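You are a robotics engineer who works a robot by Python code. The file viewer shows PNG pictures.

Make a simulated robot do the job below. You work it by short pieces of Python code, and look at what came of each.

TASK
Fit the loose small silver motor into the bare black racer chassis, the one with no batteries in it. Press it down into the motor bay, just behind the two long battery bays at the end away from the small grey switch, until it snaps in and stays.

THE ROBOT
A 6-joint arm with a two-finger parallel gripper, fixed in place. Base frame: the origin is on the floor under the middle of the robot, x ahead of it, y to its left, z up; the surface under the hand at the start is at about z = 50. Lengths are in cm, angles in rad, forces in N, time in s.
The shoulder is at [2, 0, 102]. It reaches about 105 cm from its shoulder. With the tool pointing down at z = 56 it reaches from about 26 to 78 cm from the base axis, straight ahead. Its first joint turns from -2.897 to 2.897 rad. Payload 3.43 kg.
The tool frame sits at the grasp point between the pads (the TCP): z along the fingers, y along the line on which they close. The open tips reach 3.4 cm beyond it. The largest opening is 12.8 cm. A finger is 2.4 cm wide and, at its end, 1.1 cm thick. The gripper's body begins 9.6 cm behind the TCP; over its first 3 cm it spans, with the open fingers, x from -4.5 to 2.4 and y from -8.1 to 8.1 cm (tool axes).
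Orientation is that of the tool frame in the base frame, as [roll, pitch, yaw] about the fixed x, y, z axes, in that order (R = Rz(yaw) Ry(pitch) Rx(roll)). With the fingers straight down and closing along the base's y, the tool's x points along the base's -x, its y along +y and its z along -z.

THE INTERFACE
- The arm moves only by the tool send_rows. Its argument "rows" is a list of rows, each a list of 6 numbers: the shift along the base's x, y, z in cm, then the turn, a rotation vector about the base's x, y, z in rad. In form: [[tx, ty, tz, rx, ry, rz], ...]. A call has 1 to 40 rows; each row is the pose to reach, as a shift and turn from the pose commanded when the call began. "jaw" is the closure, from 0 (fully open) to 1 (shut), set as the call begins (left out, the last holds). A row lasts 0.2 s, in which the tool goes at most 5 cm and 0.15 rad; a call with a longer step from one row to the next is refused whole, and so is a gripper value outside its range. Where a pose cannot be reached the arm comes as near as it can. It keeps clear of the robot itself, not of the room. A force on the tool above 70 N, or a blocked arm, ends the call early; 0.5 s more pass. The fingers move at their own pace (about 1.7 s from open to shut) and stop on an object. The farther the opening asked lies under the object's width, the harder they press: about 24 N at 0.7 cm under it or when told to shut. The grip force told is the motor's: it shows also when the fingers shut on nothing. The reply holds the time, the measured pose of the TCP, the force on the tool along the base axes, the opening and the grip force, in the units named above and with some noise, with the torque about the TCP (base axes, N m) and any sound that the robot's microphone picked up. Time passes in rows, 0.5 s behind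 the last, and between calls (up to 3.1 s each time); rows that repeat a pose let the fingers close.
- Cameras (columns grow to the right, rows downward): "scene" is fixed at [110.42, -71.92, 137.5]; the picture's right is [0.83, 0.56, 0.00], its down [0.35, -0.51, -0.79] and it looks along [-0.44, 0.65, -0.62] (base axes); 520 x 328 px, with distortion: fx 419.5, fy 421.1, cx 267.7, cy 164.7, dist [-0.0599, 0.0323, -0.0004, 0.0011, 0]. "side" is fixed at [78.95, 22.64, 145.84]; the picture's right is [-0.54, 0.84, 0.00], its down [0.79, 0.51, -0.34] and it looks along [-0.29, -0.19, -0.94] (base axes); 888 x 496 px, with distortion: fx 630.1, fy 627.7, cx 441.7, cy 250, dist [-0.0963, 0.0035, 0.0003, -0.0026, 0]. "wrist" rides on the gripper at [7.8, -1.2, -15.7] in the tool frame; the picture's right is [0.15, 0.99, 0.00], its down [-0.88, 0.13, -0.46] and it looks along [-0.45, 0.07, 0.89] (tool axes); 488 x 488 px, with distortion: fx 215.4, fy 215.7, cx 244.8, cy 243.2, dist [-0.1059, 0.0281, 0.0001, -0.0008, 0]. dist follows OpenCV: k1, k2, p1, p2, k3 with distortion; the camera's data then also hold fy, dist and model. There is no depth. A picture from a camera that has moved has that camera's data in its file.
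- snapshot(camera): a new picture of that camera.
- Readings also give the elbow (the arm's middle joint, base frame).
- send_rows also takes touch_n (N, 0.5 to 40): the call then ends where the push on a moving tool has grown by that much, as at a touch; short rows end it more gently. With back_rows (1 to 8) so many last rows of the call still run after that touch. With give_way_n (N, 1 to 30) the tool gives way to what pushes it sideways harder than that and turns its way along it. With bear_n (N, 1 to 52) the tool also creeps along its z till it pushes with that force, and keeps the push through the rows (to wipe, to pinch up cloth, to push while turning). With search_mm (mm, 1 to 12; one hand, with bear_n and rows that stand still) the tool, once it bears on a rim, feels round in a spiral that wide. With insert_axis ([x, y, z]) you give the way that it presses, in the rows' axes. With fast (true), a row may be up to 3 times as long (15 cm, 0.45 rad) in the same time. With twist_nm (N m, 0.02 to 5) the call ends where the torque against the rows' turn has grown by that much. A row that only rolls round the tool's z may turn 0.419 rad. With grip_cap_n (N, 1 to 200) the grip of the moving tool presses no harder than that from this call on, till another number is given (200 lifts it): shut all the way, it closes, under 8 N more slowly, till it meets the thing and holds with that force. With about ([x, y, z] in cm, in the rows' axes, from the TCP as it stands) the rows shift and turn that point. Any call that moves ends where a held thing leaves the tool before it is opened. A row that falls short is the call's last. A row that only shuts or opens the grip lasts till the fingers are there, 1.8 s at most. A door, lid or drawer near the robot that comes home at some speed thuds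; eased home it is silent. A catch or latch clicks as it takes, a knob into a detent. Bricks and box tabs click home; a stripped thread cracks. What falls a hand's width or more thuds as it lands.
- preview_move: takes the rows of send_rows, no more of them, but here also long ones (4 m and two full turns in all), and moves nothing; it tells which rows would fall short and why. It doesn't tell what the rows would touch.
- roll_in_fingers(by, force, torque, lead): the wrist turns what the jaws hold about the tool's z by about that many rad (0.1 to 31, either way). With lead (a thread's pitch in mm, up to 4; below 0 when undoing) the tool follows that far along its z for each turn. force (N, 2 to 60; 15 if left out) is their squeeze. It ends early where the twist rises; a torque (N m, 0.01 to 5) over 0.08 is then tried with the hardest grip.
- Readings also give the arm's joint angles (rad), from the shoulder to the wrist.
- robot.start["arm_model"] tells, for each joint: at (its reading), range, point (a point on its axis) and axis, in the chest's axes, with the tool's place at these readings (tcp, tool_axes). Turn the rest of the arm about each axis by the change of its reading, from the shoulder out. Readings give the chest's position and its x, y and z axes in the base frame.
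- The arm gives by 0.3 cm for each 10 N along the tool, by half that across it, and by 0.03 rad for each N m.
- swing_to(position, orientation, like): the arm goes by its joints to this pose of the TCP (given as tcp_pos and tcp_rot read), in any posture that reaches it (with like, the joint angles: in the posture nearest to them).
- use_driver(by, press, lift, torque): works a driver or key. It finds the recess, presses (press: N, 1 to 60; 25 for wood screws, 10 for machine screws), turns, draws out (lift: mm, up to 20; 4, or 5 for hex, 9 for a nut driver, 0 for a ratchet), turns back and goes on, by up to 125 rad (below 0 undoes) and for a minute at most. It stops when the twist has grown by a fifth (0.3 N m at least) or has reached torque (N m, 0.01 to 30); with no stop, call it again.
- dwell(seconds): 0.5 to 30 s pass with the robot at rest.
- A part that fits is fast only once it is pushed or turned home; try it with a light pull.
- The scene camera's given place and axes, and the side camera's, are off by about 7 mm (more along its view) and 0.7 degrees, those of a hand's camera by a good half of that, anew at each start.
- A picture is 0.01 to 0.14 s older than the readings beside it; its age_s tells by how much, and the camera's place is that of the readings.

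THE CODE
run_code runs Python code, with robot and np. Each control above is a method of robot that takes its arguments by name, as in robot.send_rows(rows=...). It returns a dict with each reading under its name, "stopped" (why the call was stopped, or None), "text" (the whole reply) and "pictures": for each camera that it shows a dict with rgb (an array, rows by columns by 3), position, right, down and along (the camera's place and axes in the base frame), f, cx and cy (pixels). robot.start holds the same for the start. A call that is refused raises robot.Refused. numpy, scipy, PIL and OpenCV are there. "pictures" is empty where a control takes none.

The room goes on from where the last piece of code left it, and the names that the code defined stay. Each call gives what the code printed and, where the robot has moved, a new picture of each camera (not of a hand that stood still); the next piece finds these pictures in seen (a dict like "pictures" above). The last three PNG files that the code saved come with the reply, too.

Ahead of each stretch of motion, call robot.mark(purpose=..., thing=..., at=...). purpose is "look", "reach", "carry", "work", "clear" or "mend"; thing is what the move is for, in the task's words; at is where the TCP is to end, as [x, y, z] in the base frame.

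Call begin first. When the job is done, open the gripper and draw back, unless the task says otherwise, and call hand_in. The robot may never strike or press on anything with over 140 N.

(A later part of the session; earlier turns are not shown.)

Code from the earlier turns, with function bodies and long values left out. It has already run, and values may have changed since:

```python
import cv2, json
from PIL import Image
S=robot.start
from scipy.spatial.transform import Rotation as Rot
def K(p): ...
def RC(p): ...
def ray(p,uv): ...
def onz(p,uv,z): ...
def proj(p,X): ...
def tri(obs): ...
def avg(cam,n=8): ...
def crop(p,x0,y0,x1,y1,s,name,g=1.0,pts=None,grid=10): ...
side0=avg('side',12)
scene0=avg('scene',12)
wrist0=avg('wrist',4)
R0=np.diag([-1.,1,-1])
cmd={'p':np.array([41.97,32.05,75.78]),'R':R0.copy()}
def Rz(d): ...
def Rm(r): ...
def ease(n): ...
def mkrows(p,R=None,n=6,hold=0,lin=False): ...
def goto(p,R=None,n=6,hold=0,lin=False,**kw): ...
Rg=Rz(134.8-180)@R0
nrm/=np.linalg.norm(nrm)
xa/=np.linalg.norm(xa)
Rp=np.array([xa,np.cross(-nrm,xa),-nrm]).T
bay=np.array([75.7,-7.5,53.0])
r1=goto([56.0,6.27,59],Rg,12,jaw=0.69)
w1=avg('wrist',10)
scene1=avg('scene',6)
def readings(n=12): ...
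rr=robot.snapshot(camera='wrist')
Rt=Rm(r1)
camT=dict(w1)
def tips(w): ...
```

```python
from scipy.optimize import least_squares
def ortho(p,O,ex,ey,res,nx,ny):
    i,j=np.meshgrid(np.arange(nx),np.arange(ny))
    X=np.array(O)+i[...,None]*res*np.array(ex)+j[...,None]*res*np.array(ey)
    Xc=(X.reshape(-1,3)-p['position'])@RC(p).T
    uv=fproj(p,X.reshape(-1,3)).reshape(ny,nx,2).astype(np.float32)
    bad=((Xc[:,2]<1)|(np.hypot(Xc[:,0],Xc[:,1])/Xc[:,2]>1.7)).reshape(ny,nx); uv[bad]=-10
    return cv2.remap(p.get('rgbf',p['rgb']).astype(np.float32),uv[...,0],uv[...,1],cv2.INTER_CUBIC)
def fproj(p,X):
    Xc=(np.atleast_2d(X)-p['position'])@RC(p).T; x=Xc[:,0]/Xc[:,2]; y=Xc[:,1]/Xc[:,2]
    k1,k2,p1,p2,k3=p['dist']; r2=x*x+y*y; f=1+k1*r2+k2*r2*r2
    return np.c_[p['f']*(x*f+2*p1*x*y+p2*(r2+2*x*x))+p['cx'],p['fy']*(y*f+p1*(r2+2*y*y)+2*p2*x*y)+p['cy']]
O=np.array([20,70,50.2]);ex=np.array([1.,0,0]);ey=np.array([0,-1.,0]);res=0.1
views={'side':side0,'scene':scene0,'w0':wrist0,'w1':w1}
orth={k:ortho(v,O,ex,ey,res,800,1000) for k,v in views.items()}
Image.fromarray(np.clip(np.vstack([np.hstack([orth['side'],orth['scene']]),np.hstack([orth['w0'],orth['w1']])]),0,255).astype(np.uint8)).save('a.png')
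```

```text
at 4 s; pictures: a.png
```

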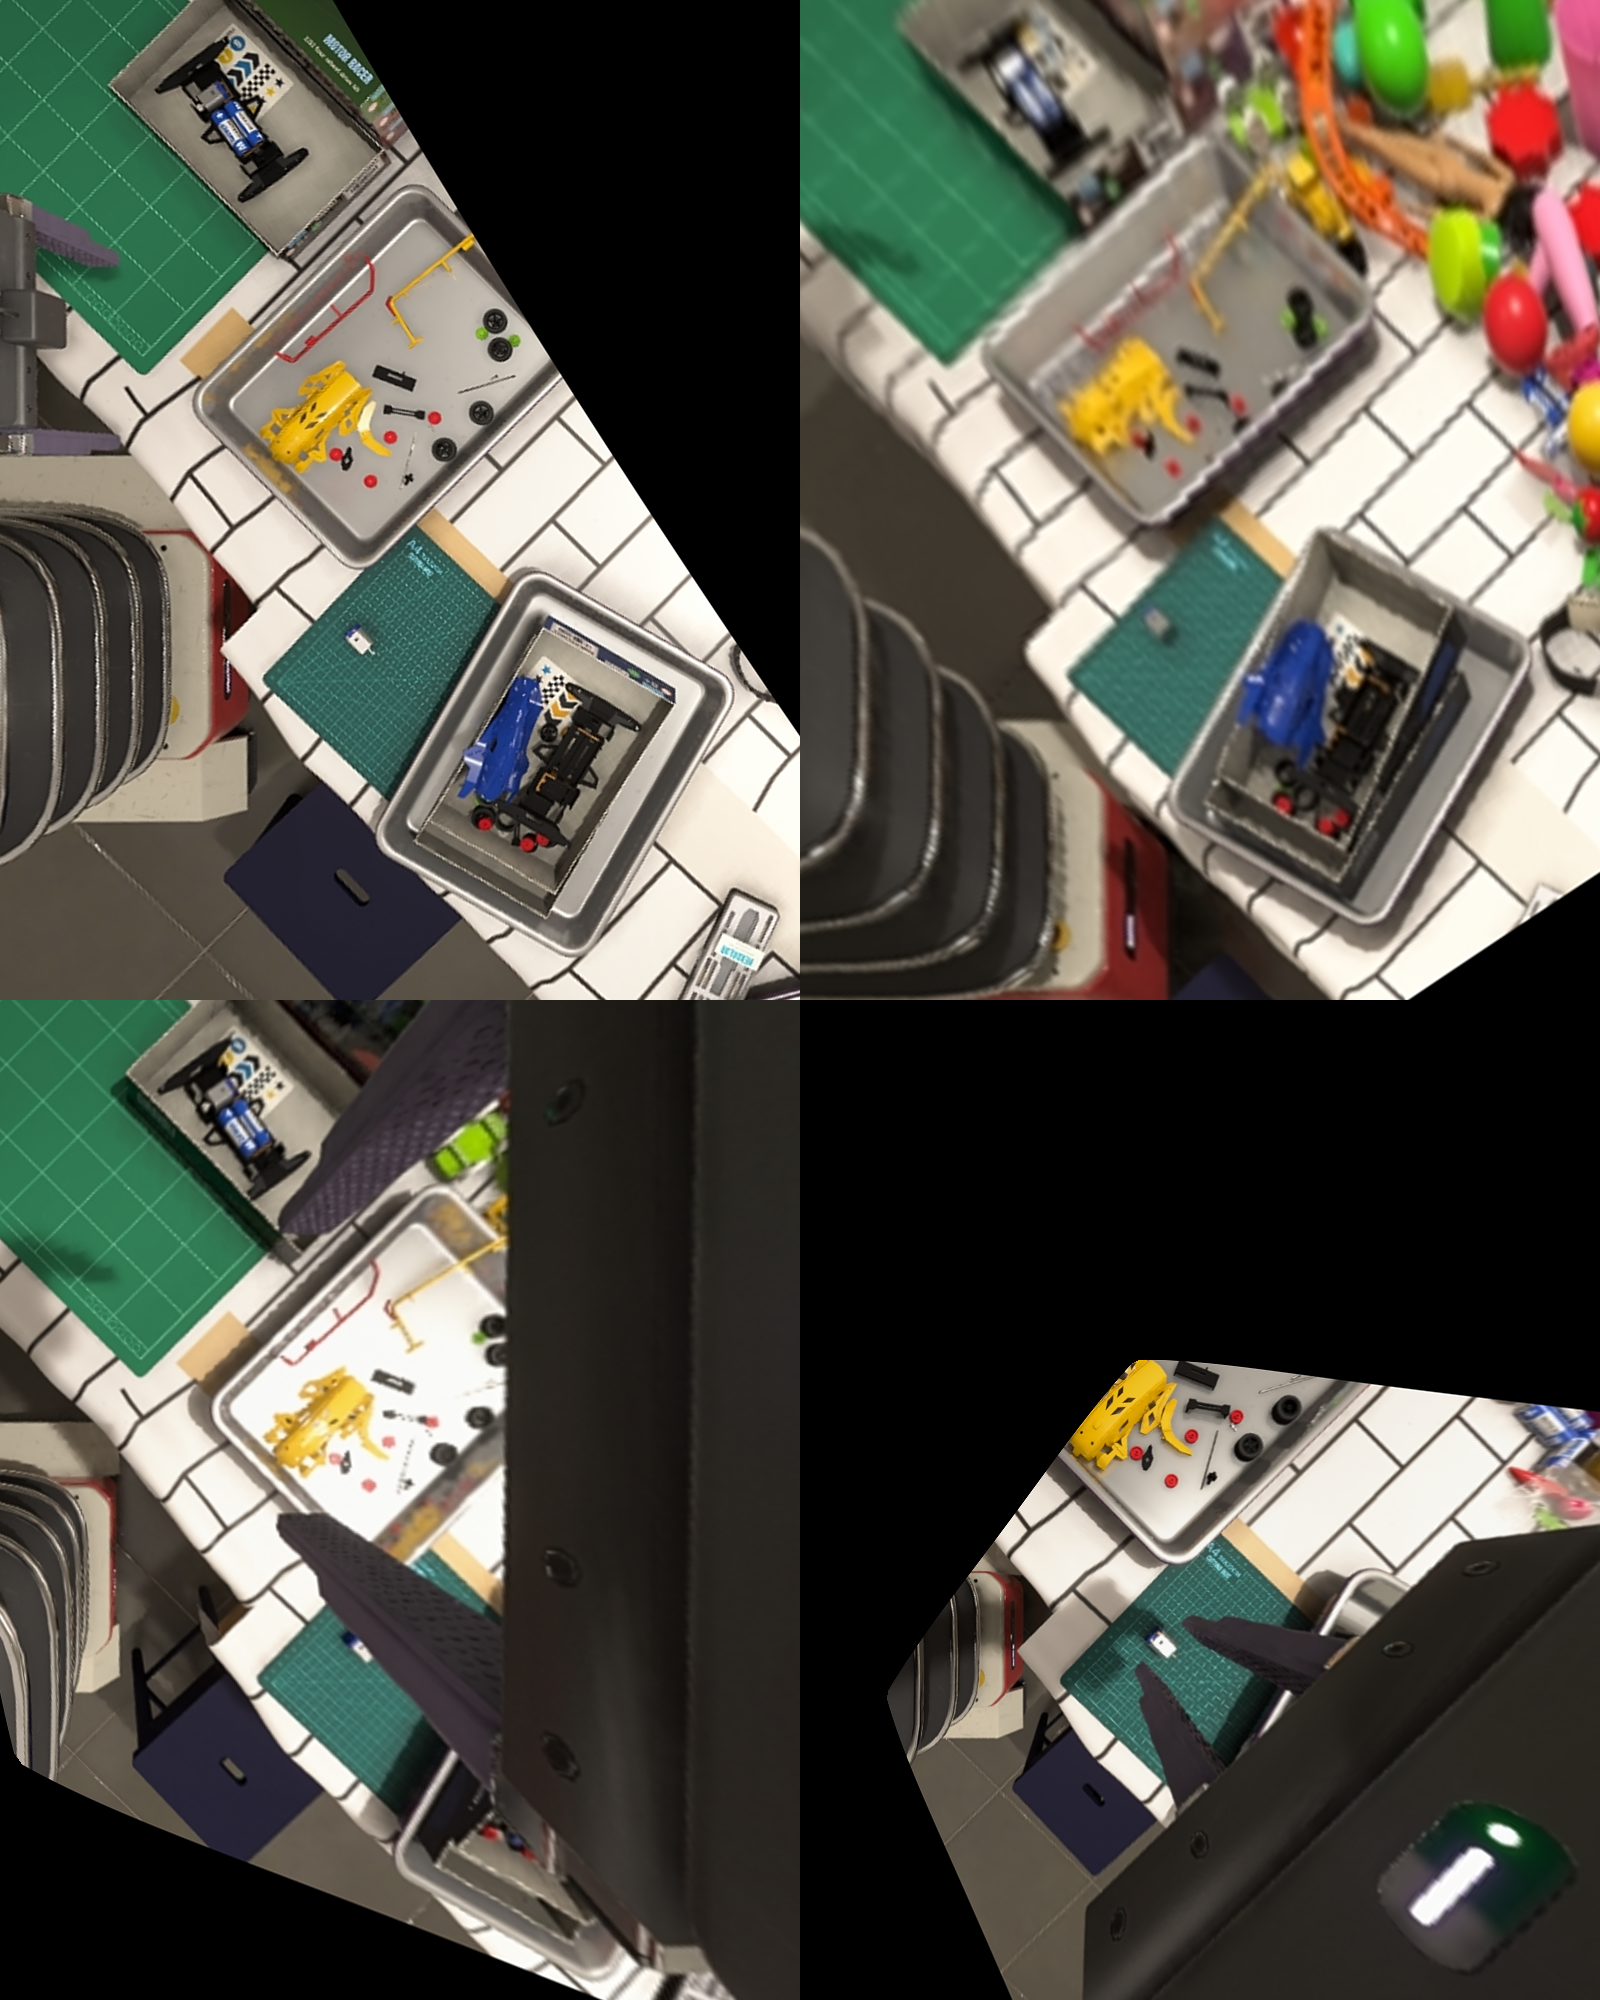

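```python
def gray(a,s=1.0):
    g=np.log(a.clip(1,255).mean(2)+20).astype(np.float32); return cv2.GaussianBlur(g,(0,0),s)-cv2.GaussianBlur(g,(0,0),8)
G={k:gray(v,1.3) for k,v in orth.items()}
def match(A,B,x,y,h=14,sr=16):
    T=A[y-h:y+h+1,x-h:x+h+1]; I=B[y-h-sr:y+h+sr+1,x-h-sr:x+h+sr+1]
    if I.shape!=(2*(h+sr)+1,)*2 or I.std()<1e-4: return None,0
    c=cv2.matchTemplate(I,T,cv2.TM_CCOEFF_NORMED); j,i=np.unravel_index(c.argmax(),c.shape)
    if not(0<i<2*sr and 0<j<2*sr): return None,0
    dx=.5*(c[j,i-1]-c[j,i+1])/(c[j,i-1]-2*c[j,i]+c[j,i+1]); dy=.5*(c[j-1,i]-c[j+1,i])/(c[j-1,i]-2*c[j,i]+c[j+1,i])
    return (x+i-sr+dx,y+j-sr+dy),c[j,i]
feats=[(143,373),(183,360),(232,309),(126,389),(143,417),(196,442),(217,498),(188,473),(298,610),(264,683),(419,525),(420,552),(526,564),(582,497),(556,524),(603,474),(494,479),(619,574),(645,618),(370,481),(390,437),(394,378),(113,222),(148,256),(183,290),(182,220),(147,186),(112,150),(77,115),(76,45),(217,254),(148,326),(238,44),(280,90),(274,67),(262,82),(318,748),(656,846),(722,900),(628,878),(682,965),(408,480),(434,418)]
tracks=[]
for x,y in feats:
    ob={'side':fproj(side0,O+x*res*ex+y*res*ey)[0]}; s=''
    for k in('scene','w0','w1'):
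        m,c=match(G['side'],G[k],x,y)
        if c>0.75: ob[k]=fproj(views[k],O+m[0]*res*ex+m[1]*res*ey)[0]; s+=f' {k}({m[0]-x:.1f},{m[1]-y:.1f},{c:.2f})'
    print((x,y),s)
    if len(ob)>1: tracks.append((O+x*res*ex+y*res*ey,ob))
def corr(p,d):
    q=dict(p); R=RC(p); U,_,Vt=np.linalg.svd(R); R=U@Vt
    q['position']=p['position']+R.T@d[:3]; R2=Rot.from_rotvec(d[3:]).as_matrix()@R; q['right'],q['down'],q['along']=R2; return q
camT['position']=np.array([7.84,-1.17,-15.7])
al=np.array([-0.4500,0.0671,0.8905]);al/=np.linalg.norm(al); ri=np.array([0.1475,0.9891,0]);ri-=al*(al@ri);ri/=np.linalg.norm(ri)
camT['right'],camT['down'],camT['along']=ri,np.cross(al,ri),al
def toolpose(w): Rt=RC(w).T@RC(camT); return w['position']-Rt@camT['position'],Rt
print(toolpose(w1),toolpose(wrist0))
p1,R1=toolpose(w1);p0,R00=toolpose(wrist0)
tipobs=[((1.2,-1.985,3.4),(220.5,207.2)),((1.2,1.985,3.4),(264.0,213.5)),((1.2,-6.4,3.4),(173,200.5)),((1.2,6.4,3.4),(310.5,221)),((-1.2,-6.4,3.4),(173,224)),((-1.2,6.4,3.4),(304,243))]
sceneobs=[(p1+R1@[-1.2,-2.53,3.4],(255.7,184.5)),(p1+R1@[-1.2,2.53,3.4],(273.5,182.3)),(p0+R00@[0,-7.5,3.4],(260,93.2)),(p0+R00@[0,6.4,3.4],(283.5,76.2))]
def key(k): return 0 if k=='side' else 1 if k=='scene' else 2
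def BA(tracks):
    def f(x):
        D=x[:18].reshape(3,6); X=x[18:].reshape(-1,3); r=[]
        for k,v in views.items():
            idx=[i for i,t in enumerate(tracks) if k in t[1]]
            if idx: r.append(((fproj(corr(v,D[key(k)]),X[idx])-np.array([tracks[i][1][k] for i in idx]))/0.35).ravel())
        r.append(((fproj(corr(camT,D[2]),np.array([a for a,b in tipobs]))-np.array([b for a,b in tipobs]))/1.0).ravel())
        r.append(((fproj(corr(scene0,D[1]),np.array([a for a,b in sceneobs]))-np.array([b for a,b in sceneobs]))/0.5).ravel())
        r.append((D/np.array([[.5,.5,.9,.009,.009,.009]]*2+[[.3,.3,.5,.005,.005,.005]])).ravel())
        return np.concatenate(r)
    s=least_squares(f,np.r_[np.zeros(18),np.ravel([t[0] for t in tracks])],loss='soft_l1',x_scale='jac')
    C=np.linalg.inv(s.jac.T@s.jac); print('rms',np.sqrt(np.mean(s.fun**2)),'sd',np.sqrt(np.diag(C))[12:18]); print(s.fun[-38:-18])
    return s.x[:18].reshape(3,6),s.x[18:].reshape(-1,3)
D,X=BA(tracks); np.set_printoptions(precision=4); print(D); np.set_printoptions(precision=3); print(X)
W1=corr(w1,D[2]);SD=corr(side0,D[0]);SC=corr(scene0,D[1])
for n,a,b in [('hole',(434.2,285.6),(242.2,210.5)),('c1',(424.6,283.2),(234.8,221.9)),('c2',(426.6,291.3),(246.3,223.4)),('shaft',(420.7,289.8),(239.7,226.5))]:
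    X_,e=tri([(SD,a),(W1,b)]); print(n,X_,e,R1.T@(X_-p1))
```

```text
(143, 373)  scene(3.8,-9.6,0.92) w0(-2.8,1.8,0.99)
(183, 360)  scene(-3.9,-1.8,0.77) w0(-3.6,3.2,0.99)
(232, 309)  w0(-3.3,2.9,0.99)
(126, 389)  scene(5.2,-4.4,0.92) w0(-4.1,2.2,1.00)
(143, 417)  scene(4.7,-3.9,0.83) w0(-4.4,2.0,0.98)
(196, 442)  w0(-15.0,10.0,0.96)
(217, 498)  scene(1.9,-6.9,0.95) w0(-5.0,1.9,0.99)
(188, 473)  scene(5.0,-3.8,0.91) w0(-5.1,1.8,0.99)
(298, 610)  scene(2.5,-3.6,0.96) w0(-9.7,-2.2,0.99) w1(-6.7,-1.2,0.99)
(264, 683)  scene(4.7,-1.7,0.78) w0(-8.0,-0.8,0.88) w1(-3.3,0.9,0.96)
(419, 525)  w1(4.3,9.0,0.93)
(420, 552)  scene(5.0,-6.4,0.81) w1(4.9,9.0,0.78)
(526, 564) 
(582, 497)  scene(3.7,-2.3,0.92) w1(-4.4,4.6,0.99)
(556, 524)  scene(7.8,-5.3,0.94) w1(-3.2,3.3,0.99)
(603, 474) 
(494, 479)  scene(6.7,-6.5,0.89) w1(-2.6,3.1,0.98)
(619, 574) 
(645, 618) 
(370, 481)  scene(3.1,-12.4,0.88) w0(-1.6,3.9,0.96) w1(0.5,-0.2,0.96)
(390, 437)  scene(3.2,-11.8,0.83) w0(-1.4,4.3,0.87) w1(1.0,-0.8,0.93)
(394, 378)  w0(1.0,4.8,0.96) w1(1.9,-1.9,0.77)
(113, 222)  w0(-1.1,2.5,0.93)
(148, 256)  w0(-1.9,2.4,0.93)
(183, 290)  w0(-1.7,2.8,0.94)
(182, 220)  w0(-1.2,3.1,0.93)
(147, 186)  w0(-1.0,2.3,0.95)
(112, 150)  w0(-0.2,1.9,0.95)
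(77, 115)  w0(-0.7,0.8,0.93)
(76, 45)  w0(-0.1,1.1,0.95)
(217, 254)  w0(-1.9,3.1,0.86)
(148, 326)  w0(-2.0,2.7,0.93)
(238, 44)  w0(1.2,2.3,0.92)
(280, 90)  w0(0.4,3.2,0.97)
(274, 67)  w0(0.5,3.0,0.89)
(262, 82)  w0(0.5,2.8,0.85)
(318, 748)  scene(6.3,0.9,0.90) w0(-9.5,-2.9,0.94) w1(-4.9,-0.1,0.97)
(656, 846)  scene(5.2,-1.2,0.81)
(722, 900) 
(628, 878) 
(682, 965) 
(408, 480)  w0(-0.4,4.3,0.90) w1(2.7,-1.2,0.95)
(434, 418)  w0(1.1,4.8,0.80) w1(3.8,-2.9,0.77)
(array([56.022,  6.229, 59.224]), array([[-0.705,  0.71 , -0.003],
       [ 0.71 ,  0.705, -0.   ],
       [ 0.002, -0.002, -1.   ]])) (array([41.905, 32.137, 75.744]), array([[-1.   , -0.   , -0.001],
       [-0.   ,  1.   ,  0.001],
       [ 0.001,  0.001, -1.   ]]))
rms 1.955725632976838 sd [0.064 0.075 0.097 0.003 0.002 0.003]
[ 1.064  0.225  0.073  0.263  0.876  0.138 -0.843 -0.135  0.687  0.622
 -1.105  0.095  1.825 -0.629 -0.179 -0.521 -0.324 -0.149 -0.481  0.287]
[[ 0.1019  0.2048 -0.2201 -0.0011  0.0043 -0.0046]
 [ 0.0049 -0.0732  0.2313  0.0052  0.0044 -0.0029]
 [ 0.5452  0.2182  0.2357  0.0049  0.0086  0.0081]]
[[ 34.516  32.637  49.801]
 [ 38.451  33.881  49.643]
 [ 43.423  39.032  49.661]
 [ 32.65   31.019  49.462]
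 [ 34.351  28.195  49.478]
 [ 38.773  25.652  47.37 ]
 [ 41.831  20.028  49.76 ]
 [ 38.878  22.54   49.536]
 [ 49.671   8.974  49.521]
 [ 46.488   1.341  49.63 ]
 [ 62.668  16.579  50.235]
 [ 62.736  13.909  50.502]
 [ 78.527  19.989  49.642]
 [ 75.95   17.333  49.764]
 [ 69.715  21.867  49.765]
 [ 57.386  21.715  50.349]
 [ 59.385  26.096  50.307]
 [ 59.822  31.953  50.32 ]
 [ 31.617  47.72   49.847]
 [ 35.063  44.345  49.774]
 [ 38.598  40.903  49.866]
 [ 38.522  47.909  49.83 ]
 [ 35.023  51.337  49.822]
 [ 31.594  54.903  49.92 ]
 [ 28.049  58.464  49.851]
 [ 27.976  65.467  49.764]
 [ 41.993  44.517  49.791]
 [ 35.068  37.302  49.857]
 [ 44.257  65.467  49.923]
 [ 48.423  60.881  49.887]
 [ 47.824  63.192  49.858]
 [ 46.623  61.687  49.887]
 [ 51.89   -5.261  49.555]
 [ 85.892 -15.113  50.002]
 [ 61.217  21.816  50.585]
 [ 63.814  27.977  50.574]]
hole [56.215  6.069 51.534] [0.01, 0.01] [-0.263  0.04   7.689]
c1 [56.75   4.624 51.758] [0.0, 0.0] [-1.666 -0.6    7.463]
c2 [57.681  5.595 51.757] [0.01, 0.01] [-1.633  0.746  7.462]
shaft [57.793  4.529 50.956] [0.02, 0.02] [-2.469  0.075  8.263]
at 4 s; pictures: none, as the robot has not moved
```

```python
tr2=[t for i,t in enumerate(tracks) if i not in(1,5,10,11)]
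D,X=BA(tr2); np.set_printoptions(precision=4); print(D); np.set_printoptions(precision=3); print(X[:,2])
W1=corr(w1,D[2]);SD=corr(side0,D[0]);SC=corr(scene0,D[1]);W0=corr(wrist0,D[2])
for n,a,b in [('hole',(434.2,285.6),(242.2,210.5)),('c1',(424.6,283.2),(234.8,221.9)),('c2',(426.6,291.3),(246.3,223.4)),('shaft',(420.7,289.8),(239.7,226.5))]:
    X_,e=tri([(SD,a),(W1,b)]); print(n,X_,e,R1.T@(X_-p1))
# mat height by plane sweep
ax=Rg[:,0];ay=Rg[:,1]
def patch(p,c,z,hw,hh,rs=0.03):
    c=np.array([c[0],c[1],z]); return ortho(p,c-ay*hw+ax*hh,ay,-ax,rs,int(2*hw/rs),int(2*hh/rs))
for c in([50.5,3.0],[61.8,14.0],[57.3,11.0]):
    out=[]
    for z in np.arange(49.3,50.6,0.1):
        a=gray(patch(SD,c,z,2,2),2);b=gray(patch(W1,c,z,2,2),2); out.append(np.corrcoef(a.ravel(),b.ravel())[0,1])
    print(c,np.round(out,2),49.3+0.1*np.argmax(out))
for nm,p in(('side',SD),('w1',W1)):
    a=gray(patch(p,[53.6,7.3],49.9,8,0.8),1).mean(0); a-=a.mean(); xs=np.arange(len(a))*0.03
    per=np.arange(0.45,0.56,0.0005); sp=[abs((a*np.exp(2j*np.pi*xs/q)).sum()) for q in per]; print(nm,per[np.argmax(sp)])
ims=[patch(p,[56.4,5.9],z,2.5,2.5,0.01) for z in(51.45,50.7) for p in(SD,W1)]
im=np.vstack([np.hstack(ims[:2]),np.hstack(ims[2:])]).clip(0,255).astype(np.uint8).copy()
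for i in(250,750):
    for j in(250,750): cv2.drawMarker(im,(i,j),(255,0,0),0,14)
Image.fromarray(im).save('a.png')
```

```text
rms 0.6445628996336447 sd [0.065 0.075 0.096 0.003 0.002 0.003]
[ 1.082  0.185  0.114  0.24   0.861  0.079 -0.785 -0.141  0.66   0.585
 -1.059  0.104  1.8   -0.559 -0.178 -0.447 -0.276 -0.2   -0.369  0.22 ]
[[ 0.0886  0.279  -0.1615 -0.0016  0.0039 -0.0044]
 [ 0.0759 -0.0866  0.3156  0.0053  0.0049 -0.0027]
 [ 0.5351  0.2283  0.2489  0.0045  0.0083  0.0083]]
[49.782 49.635 49.446 49.466 49.756 49.53  49.508 49.634 49.64  49.761
 49.756 50.328 50.288 50.302 49.798 49.734 49.835 49.792 49.778 49.871
 49.797 49.718 49.759 49.827 49.892 49.857 49.828 49.856 49.563 49.986
 50.56  50.554]
hole [56.215  6.087 51.535] [0.01, 0.01] [-0.251  0.052  7.688]
c1 [56.75   4.644 51.765] [0.02, 0.02] [-1.651 -0.585  7.456]
c2 [57.681  5.614 51.759] [0.03, 0.03] [-1.619  0.758  7.46 ]
shaft [57.792  4.55  50.963] [0.04, 0.04] [-2.453  0.089  8.256]
[50.5, 3.0] [-0.02  0.02  0.09  0.19  0.31  0.42  0.53  0.62  0.68  0.7   0.68  0.61
  0.51  0.38] 50.199999999999996
[61.8, 14.0] [-0.22 -0.24 -0.22 -0.12  0.06  0.31  0.53  0.62  0.54  0.32  0.06 -0.14
 -0.25 -0.27] 50.0
[57.3, 11.0] [0.15 0.22 0.31 0.43 0.57 0.69 0.79 0.83 0.81 0.74 0.63 0.49 0.36 0.24] 50.0
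side 0.5010000000000001
w1 0.504
at 4 s; pictures: a.png
```

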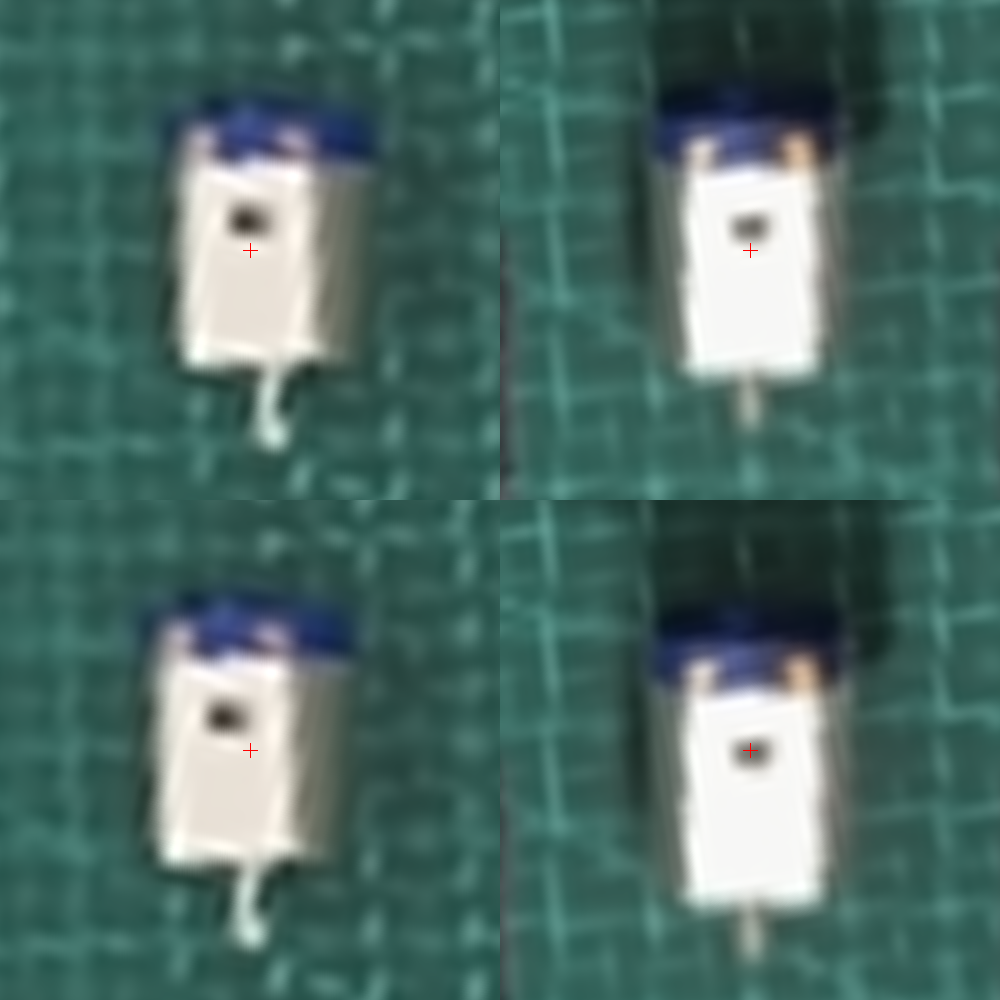

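```python
robot.mark(purpose='reach',thing='small silver motor',at=[56.25,6.05,54.1])
Rg2=Rz(0.5)@Rg
r2=goto(cmd['p']+(np.array([56.25,6.05,54.1])-p1),Rg2,6,jaw=0.76)
w2=avg('wrist',10); scene2=avg('scene',8); p2,R2=toolpose(w2); print(p2,R2)
W2=corr(w2,D[2])
crop(w2,205,190,285,260,12,'a.png',0.7,grid=5)
crop(scene2,245,175,285,210,22,'b.png',0.7,grid=5)
ims=[patch(p,[56.25,6.05],z,2.5,2.5,0.01) for z in(51.58,50.07) for p in(W1,W2)]
im=np.vstack([np.hstack(ims[:2]),np.hstack(ims[2:])]).clip(0,255).astype(np.uint8).copy()
for i in(250,750):
    for j in(250,750): cv2.drawMarker(im,(i,j),(255,0,0),0,14)
Image.fromarray(im).save('c.png')
```

```text
time: 5.2
tcp_pos: [56.21, 6.22, 53.92]
tcp_rot: [3.138, -0.003, 2.359]
contact_force: [0.1, 0.1, -0.6]
ft_torque: [0.0, -0.04, 0.02]
gripper_width: 3.07
grip_force: 0.0
joint angles: [-0.112, 1.117, 0.0, 1.691, 0.014, 0.332, 0.88]
elbow: [39.14, 4.3, 115.79]
joints allow a turn about the tool's z of: [2.094, -3.84]
chest position: [0.06, -0.11, 101.86]
chest axes: [[1.0, 0.0, -0.0005], [0.0, 1.0, 0.0], [0.0005, 0.0, 1.0]]
[56.093  6.206 53.936] [[-0.709  0.705  0.001]
 [ 0.705  0.709  0.005]
 [ 0.002  0.004 -1.   ]]
at 5 s; pictures: scene, wrist, side, a.png, b.png, c.png
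```

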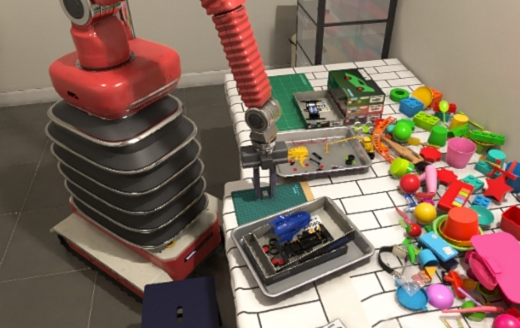

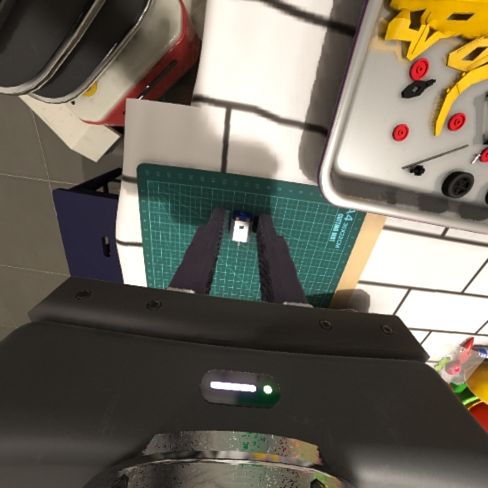

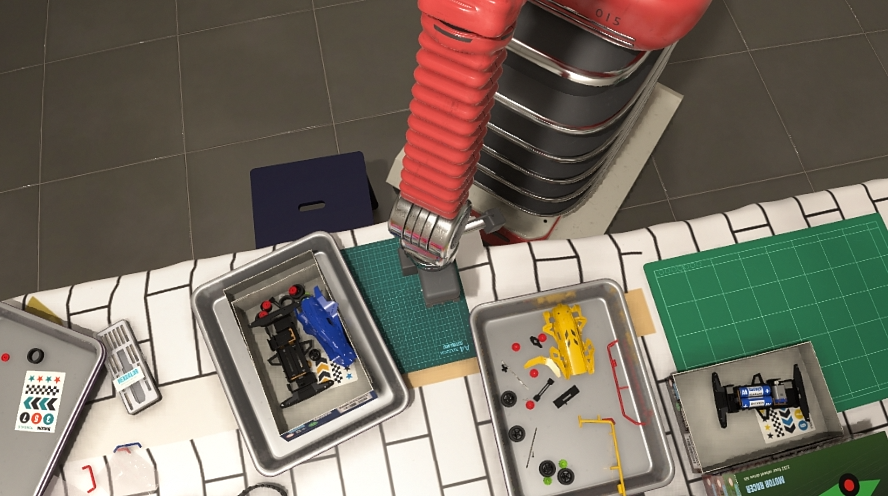

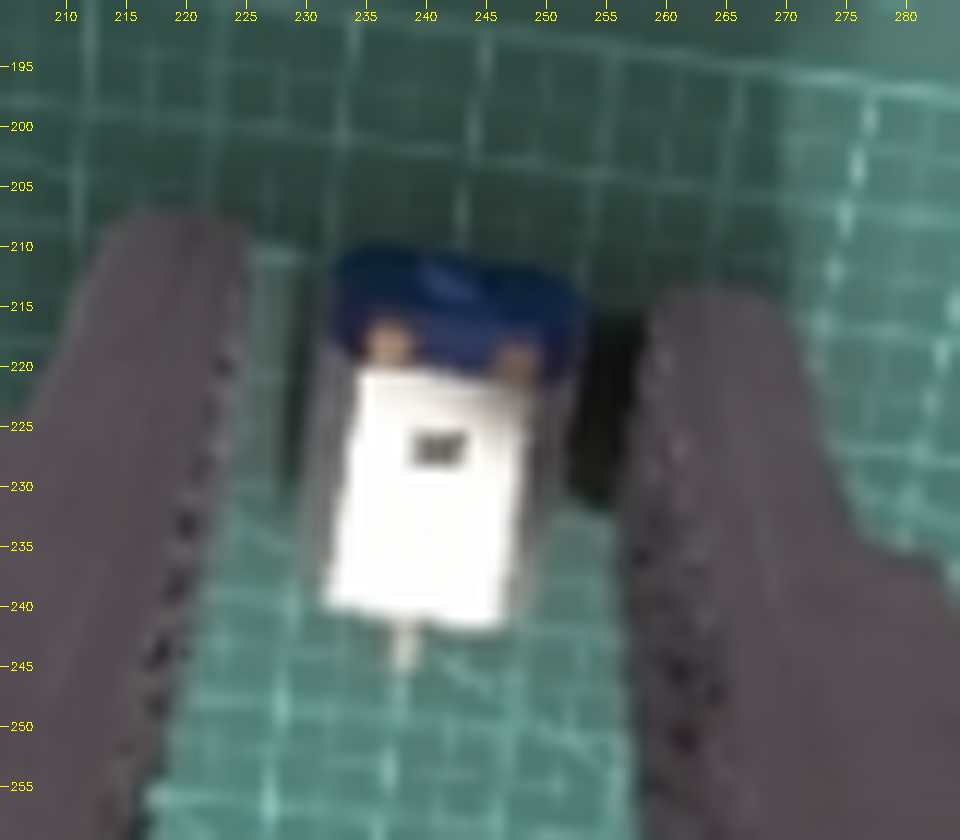

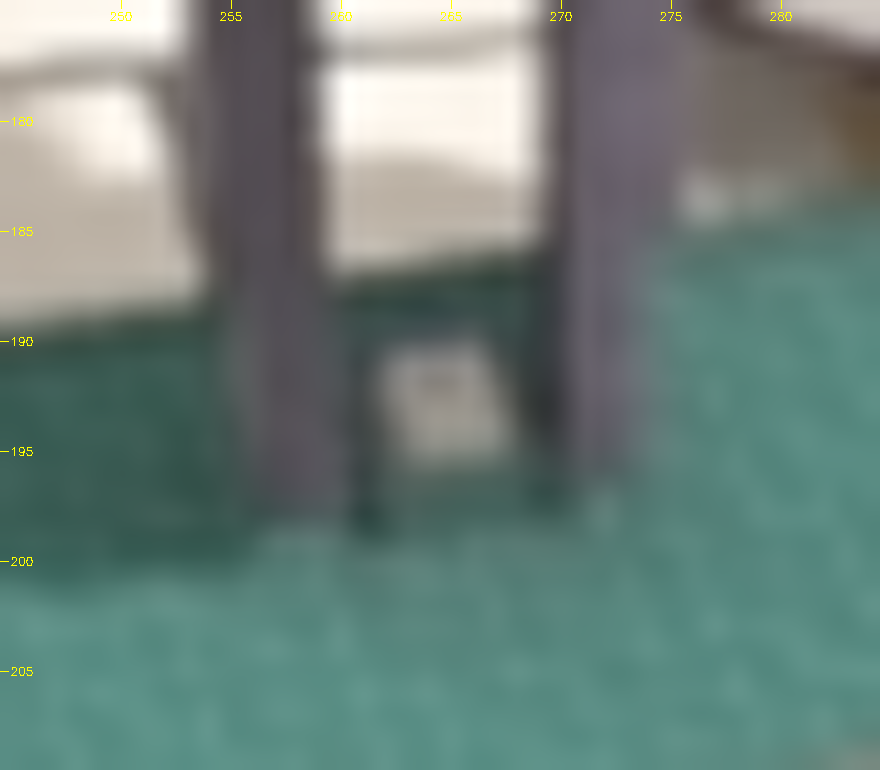

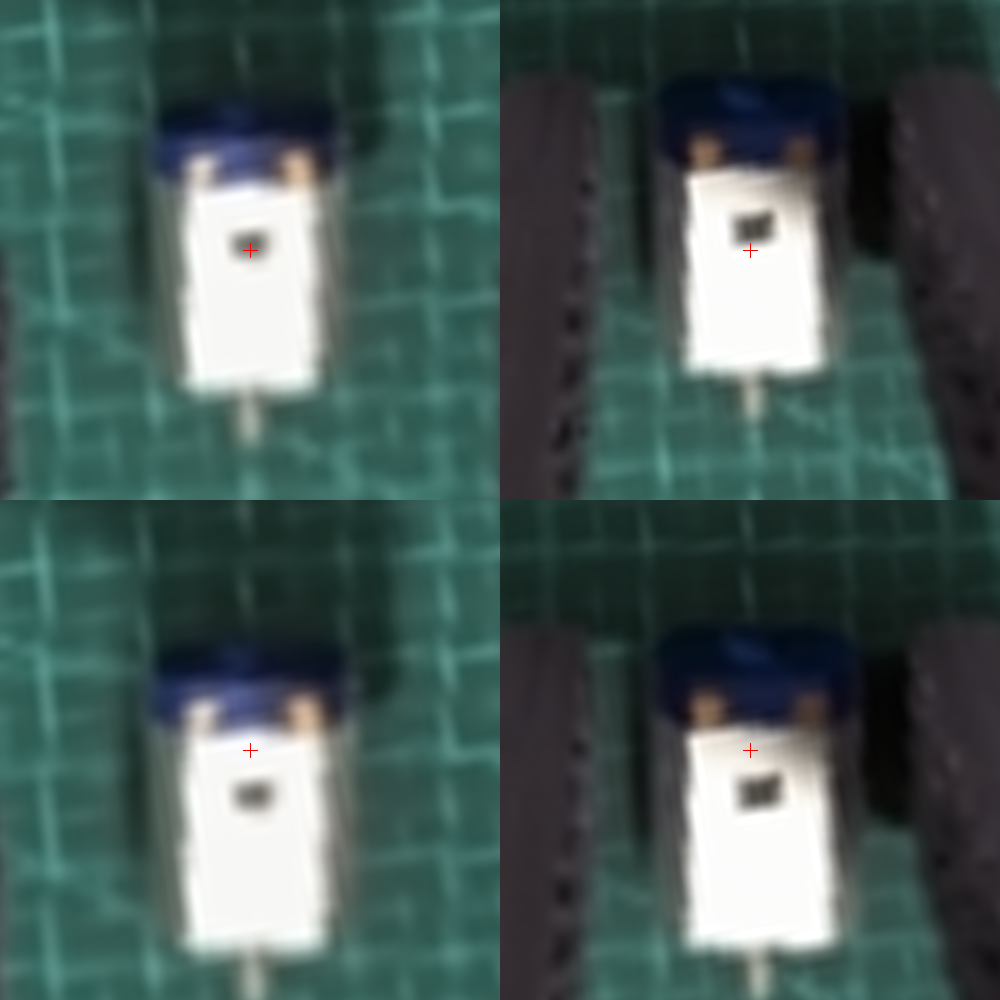

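```python
print('img noise',np.abs(robot.snapshot(camera='wrist')['pictures']['wrist']['rgb']-w2['rgbf']).mean())
CT=corr(camT,D[2]); print(CT['position'])
def period(p,c,z,hw=8):
    a=gray(patch(p,c,z,hw,0.5),1).mean(0); a-=a.mean(); a*=np.hanning(len(a))**.5; xs=np.arange(len(a))*0.03
    per=np.arange(0.45,0.56,0.0002); sp=[abs((a*np.exp(2j*np.pi*xs/q)).sum()) for q in per]; return per[np.argmax(sp)]
c=np.array([56.25,6.05,0])+ax*2.8+ay*1.0
for nm,p in(('side',SD),('w1',W1),('w2',W2)):
    q=period(p,c,50.0); h=p['position'][2]-50; print(nm,q,'mat z',p['position'][2]-h*0.5/q)
```

```text
img noise 2.092615252396309
[  7.606  -0.594 -15.582]
side 0.5011999999999943 mat z 50.22960154212636
w1 0.5019999999999942 mat z 50.09888706986787
w2 0.5007999999999944 mat z 50.03120439913028
at 5 s; pictures: none, as the robot has not moved
```

```python
robot.mark(purpose='reach',thing='small silver motor',at=[56.2,6.1,54.1])
r3=goto(cmd['p']+np.array([0.06,-0.06,0.14]),None,1,hold=4,jaw=1.0,grip_cap_n=20)
w3=avg('wrist',10); p3,R3=toolpose(w3); print(p3)
crop(w3,205,190,285,260,12,'a.png',0.7,grid=5)
W3=corr(w3,D[2]); q=period(W3,c,50.0); h=W3['position'][2]-50; print('mat z',W3['position'][2]-h*0.5/q)
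```

```text
time: 6.3
tcp_pos: [56.31, 6.11, 54.15]
tcp_rot: [3.14, -0.003, 2.361]
contact_force: [0.0, -0.4, 0.1]
mean force: [-0.26, -0.05, 0.11]
ft_torque: [-0.01, 0.02, 0.04]
gripper_width: 1.9
grip_force: 18.6
joint angles: [-0.108, 1.115, 0.0, 1.689, 0.014, 0.339, 0.878]
elbow: [39.31, 4.1, 115.85]
joints allow a turn about the tool's z of: [2.094, -3.84]
chest position: [0.06, -0.11, 101.86]
chest axes: [[1.0, 0.0, -0.0005], [0.0, 1.0, 0.0], [0.0005, 0.0, 1.0]]
[56.434  6.079 54.114]
mat z 50.06288119523237
at 6 s; pictures: scene, wrist, side, a.png
```

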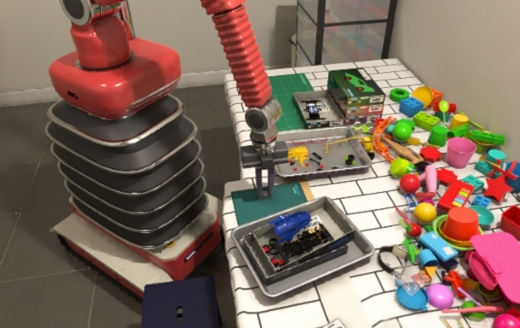

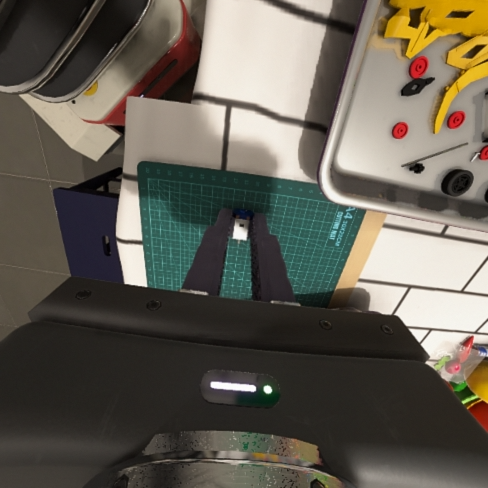

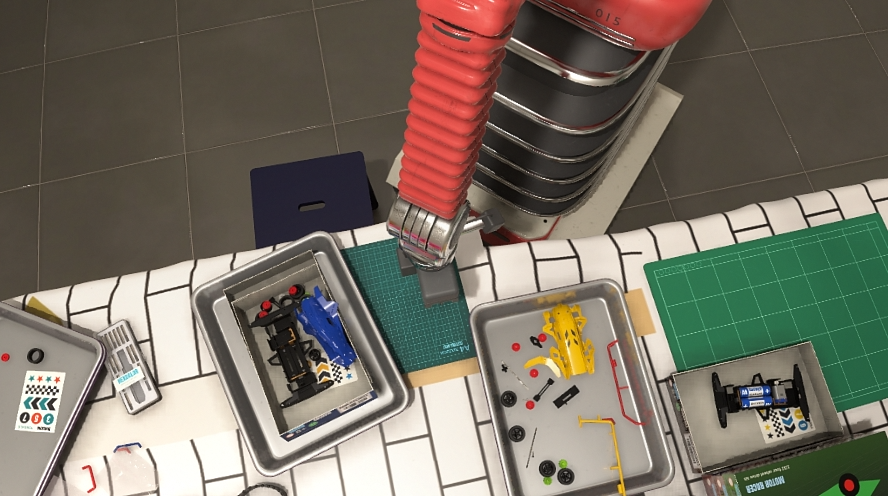

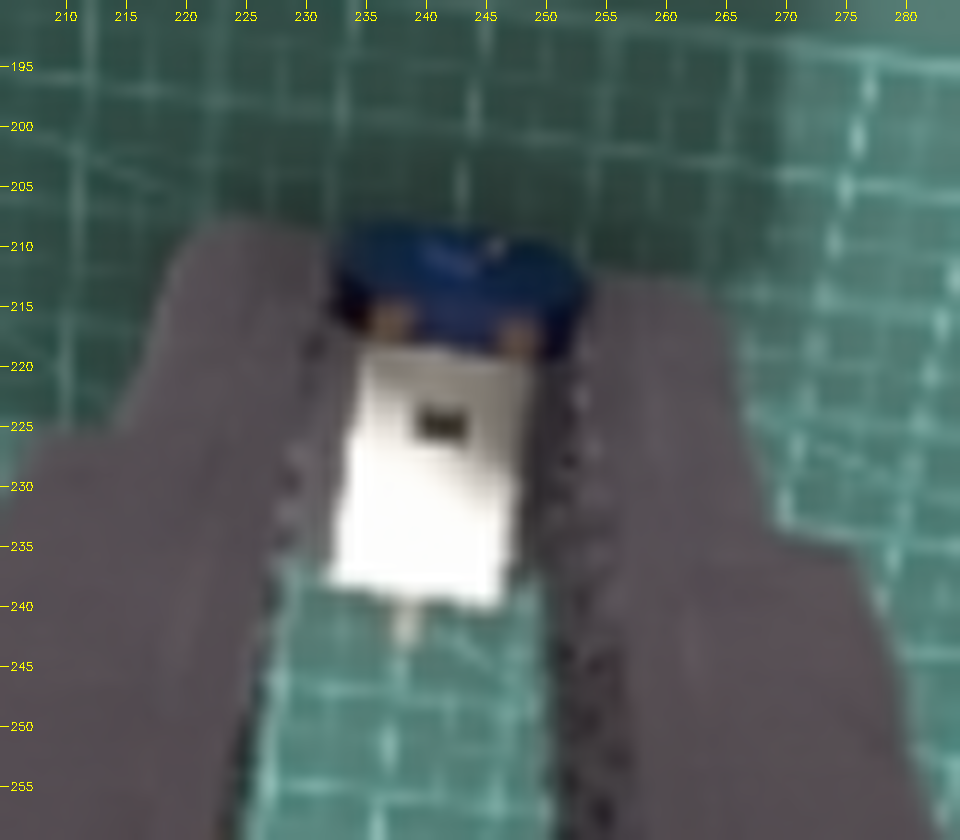

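```python
crop(side0,220,245,385,445,5,'b.png',0.8)
pts={}
for n,a,b in [('b1',(232,301.8),(275.5,271)),('b2',(318.5,262.5),(252.3,231.5)),('b3',(373,389),(324.5,196.5)),('b4',(280,435),(354,229)),('front R tip',(331,382),(319.5,224.3)),('copper front R',(305,372.5),(316,232.5)),('copper front L',(291,379),(320.5,238.5)),('cu rear',(289.5,328.5),(290.5,243)),('cu corner',(294,338),(297,240.5)),('star',(349,375.5),(315,218)),('chev',(322,367),(311,229.5)),('wing',(316,285.5),(268,224))]:
    pts[n],e=tri([(SD,a),(SC,b)]); print(n,pts[n],e)
L=(pts['b3']-pts['b2']+pts['b4']-pts['b1']);Wd=(pts['b2']-pts['b1']+pts['b3']-pts['b4'])
print(np.degrees(np.arctan2(L[1],L[0])),np.degrees(np.arcsin(L[2]/np.linalg.norm(L))),np.degrees(np.arctan2(Wd[1],Wd[0])),np.degrees(np.arcsin(Wd[2]/np.linalg.norm(Wd))))
def frame(n,yaw):
    n=np.array(n)/np.linalg.norm(n); xa=np.array([np.cos(np.radians(yaw)),np.sin(np.radians(yaw)),0]); xa[2]=-(xa@n)/n[2]; xa/=np.linalg.norm(xa)
    return np.array([xa,np.cross(-n,xa),-n]).T
def fpatch(p,c,R,y0,y1,x0,x1,rs,g=0.55,ticks=True):
    a=ortho(p,np.array(c)+R[:,1]*y0+R[:,0]*x1,R[:,1],-R[:,0],rs,int(round((y1-y0)/rs)),int(round((x1-x0)/rs)))
    if not ticks: return a
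    a=(255*(a.clip(0,255)/255)**g).astype(np.uint8).copy()
    for y in range(int(np.ceil(y0)),int(y1)+1):
        for x in range(int(np.ceil(x0)),int(x1)+1):
            cv2.drawMarker(a,(int(round((y-y0)/rs)),int(round((x1-x)/rs))),(255,0,0) if x==y==0 else (0,255,255),0,5)
    return a
Rp=frame(nrm,149); c0=(pts['cu rear']+pts['cu corner'])/2-Rp[:,0]*1.35; print(c0)
o2=onz(SD,(779,394),51.5); Ro=frame([0,0,1],np.degrees(np.arctan2(*(onz(SD,(723,424),50.6)-onz(SD,(714,374),50.6))[1::-1])))
Image.fromarray(np.vstack([fpatch(SD,c0,Rp,-7,13,-5.5,5.5,0.02),fpatch(SC,c0,Rp,-7,13,-5.5,5.5,0.02),fpatch(SD,o2,Ro,-7,13,-5.5,5.5,0.02)])).save('a.png')
Image.fromarray(np.vstack([fpatch(W0,o2,Ro,-7,13,-5.5,5.5,0.02),fpatch(SC,o2,Ro,-7,13,-5.5,5.5,0.02)])).save('c.png')
```

```text
b1 [ 75.777 -18.044  53.635] [0.11, 0.11]
b2 [ 63.45  -10.64   53.559] [0.16, 0.16]
b3 [74.935  8.26  57.552] [0.06, 0.06]
b4 [87.079  1.282 57.909] [0.1, 0.1]
front R tip [77.227  1.827 53.388] [0.03, 0.03]
copper front R [78.2   -1.995 54.189] [0.02, 0.02]
copper front L [80.131 -3.145 54.13 ] [0.07, 0.07]
cu rear [74.13  -8.186 53.345] [0.0, 0.0]
cu corner [75.04  -6.642 53.483] [0.12, 0.12]
star [74.977  3.431 53.173] [0.01, 0.01]
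chev [76.1   -0.724 52.925] [0.02, 0.02]
wing [66.876 -7.939 56.021] [0.02, 0.02]
59.200432401587506 10.522754819160376 149.5563860194626 -0.8728226504206893
[75.742 -8.11  53.414]
at 6 s; pictures: b.png, a.png, c.png
```

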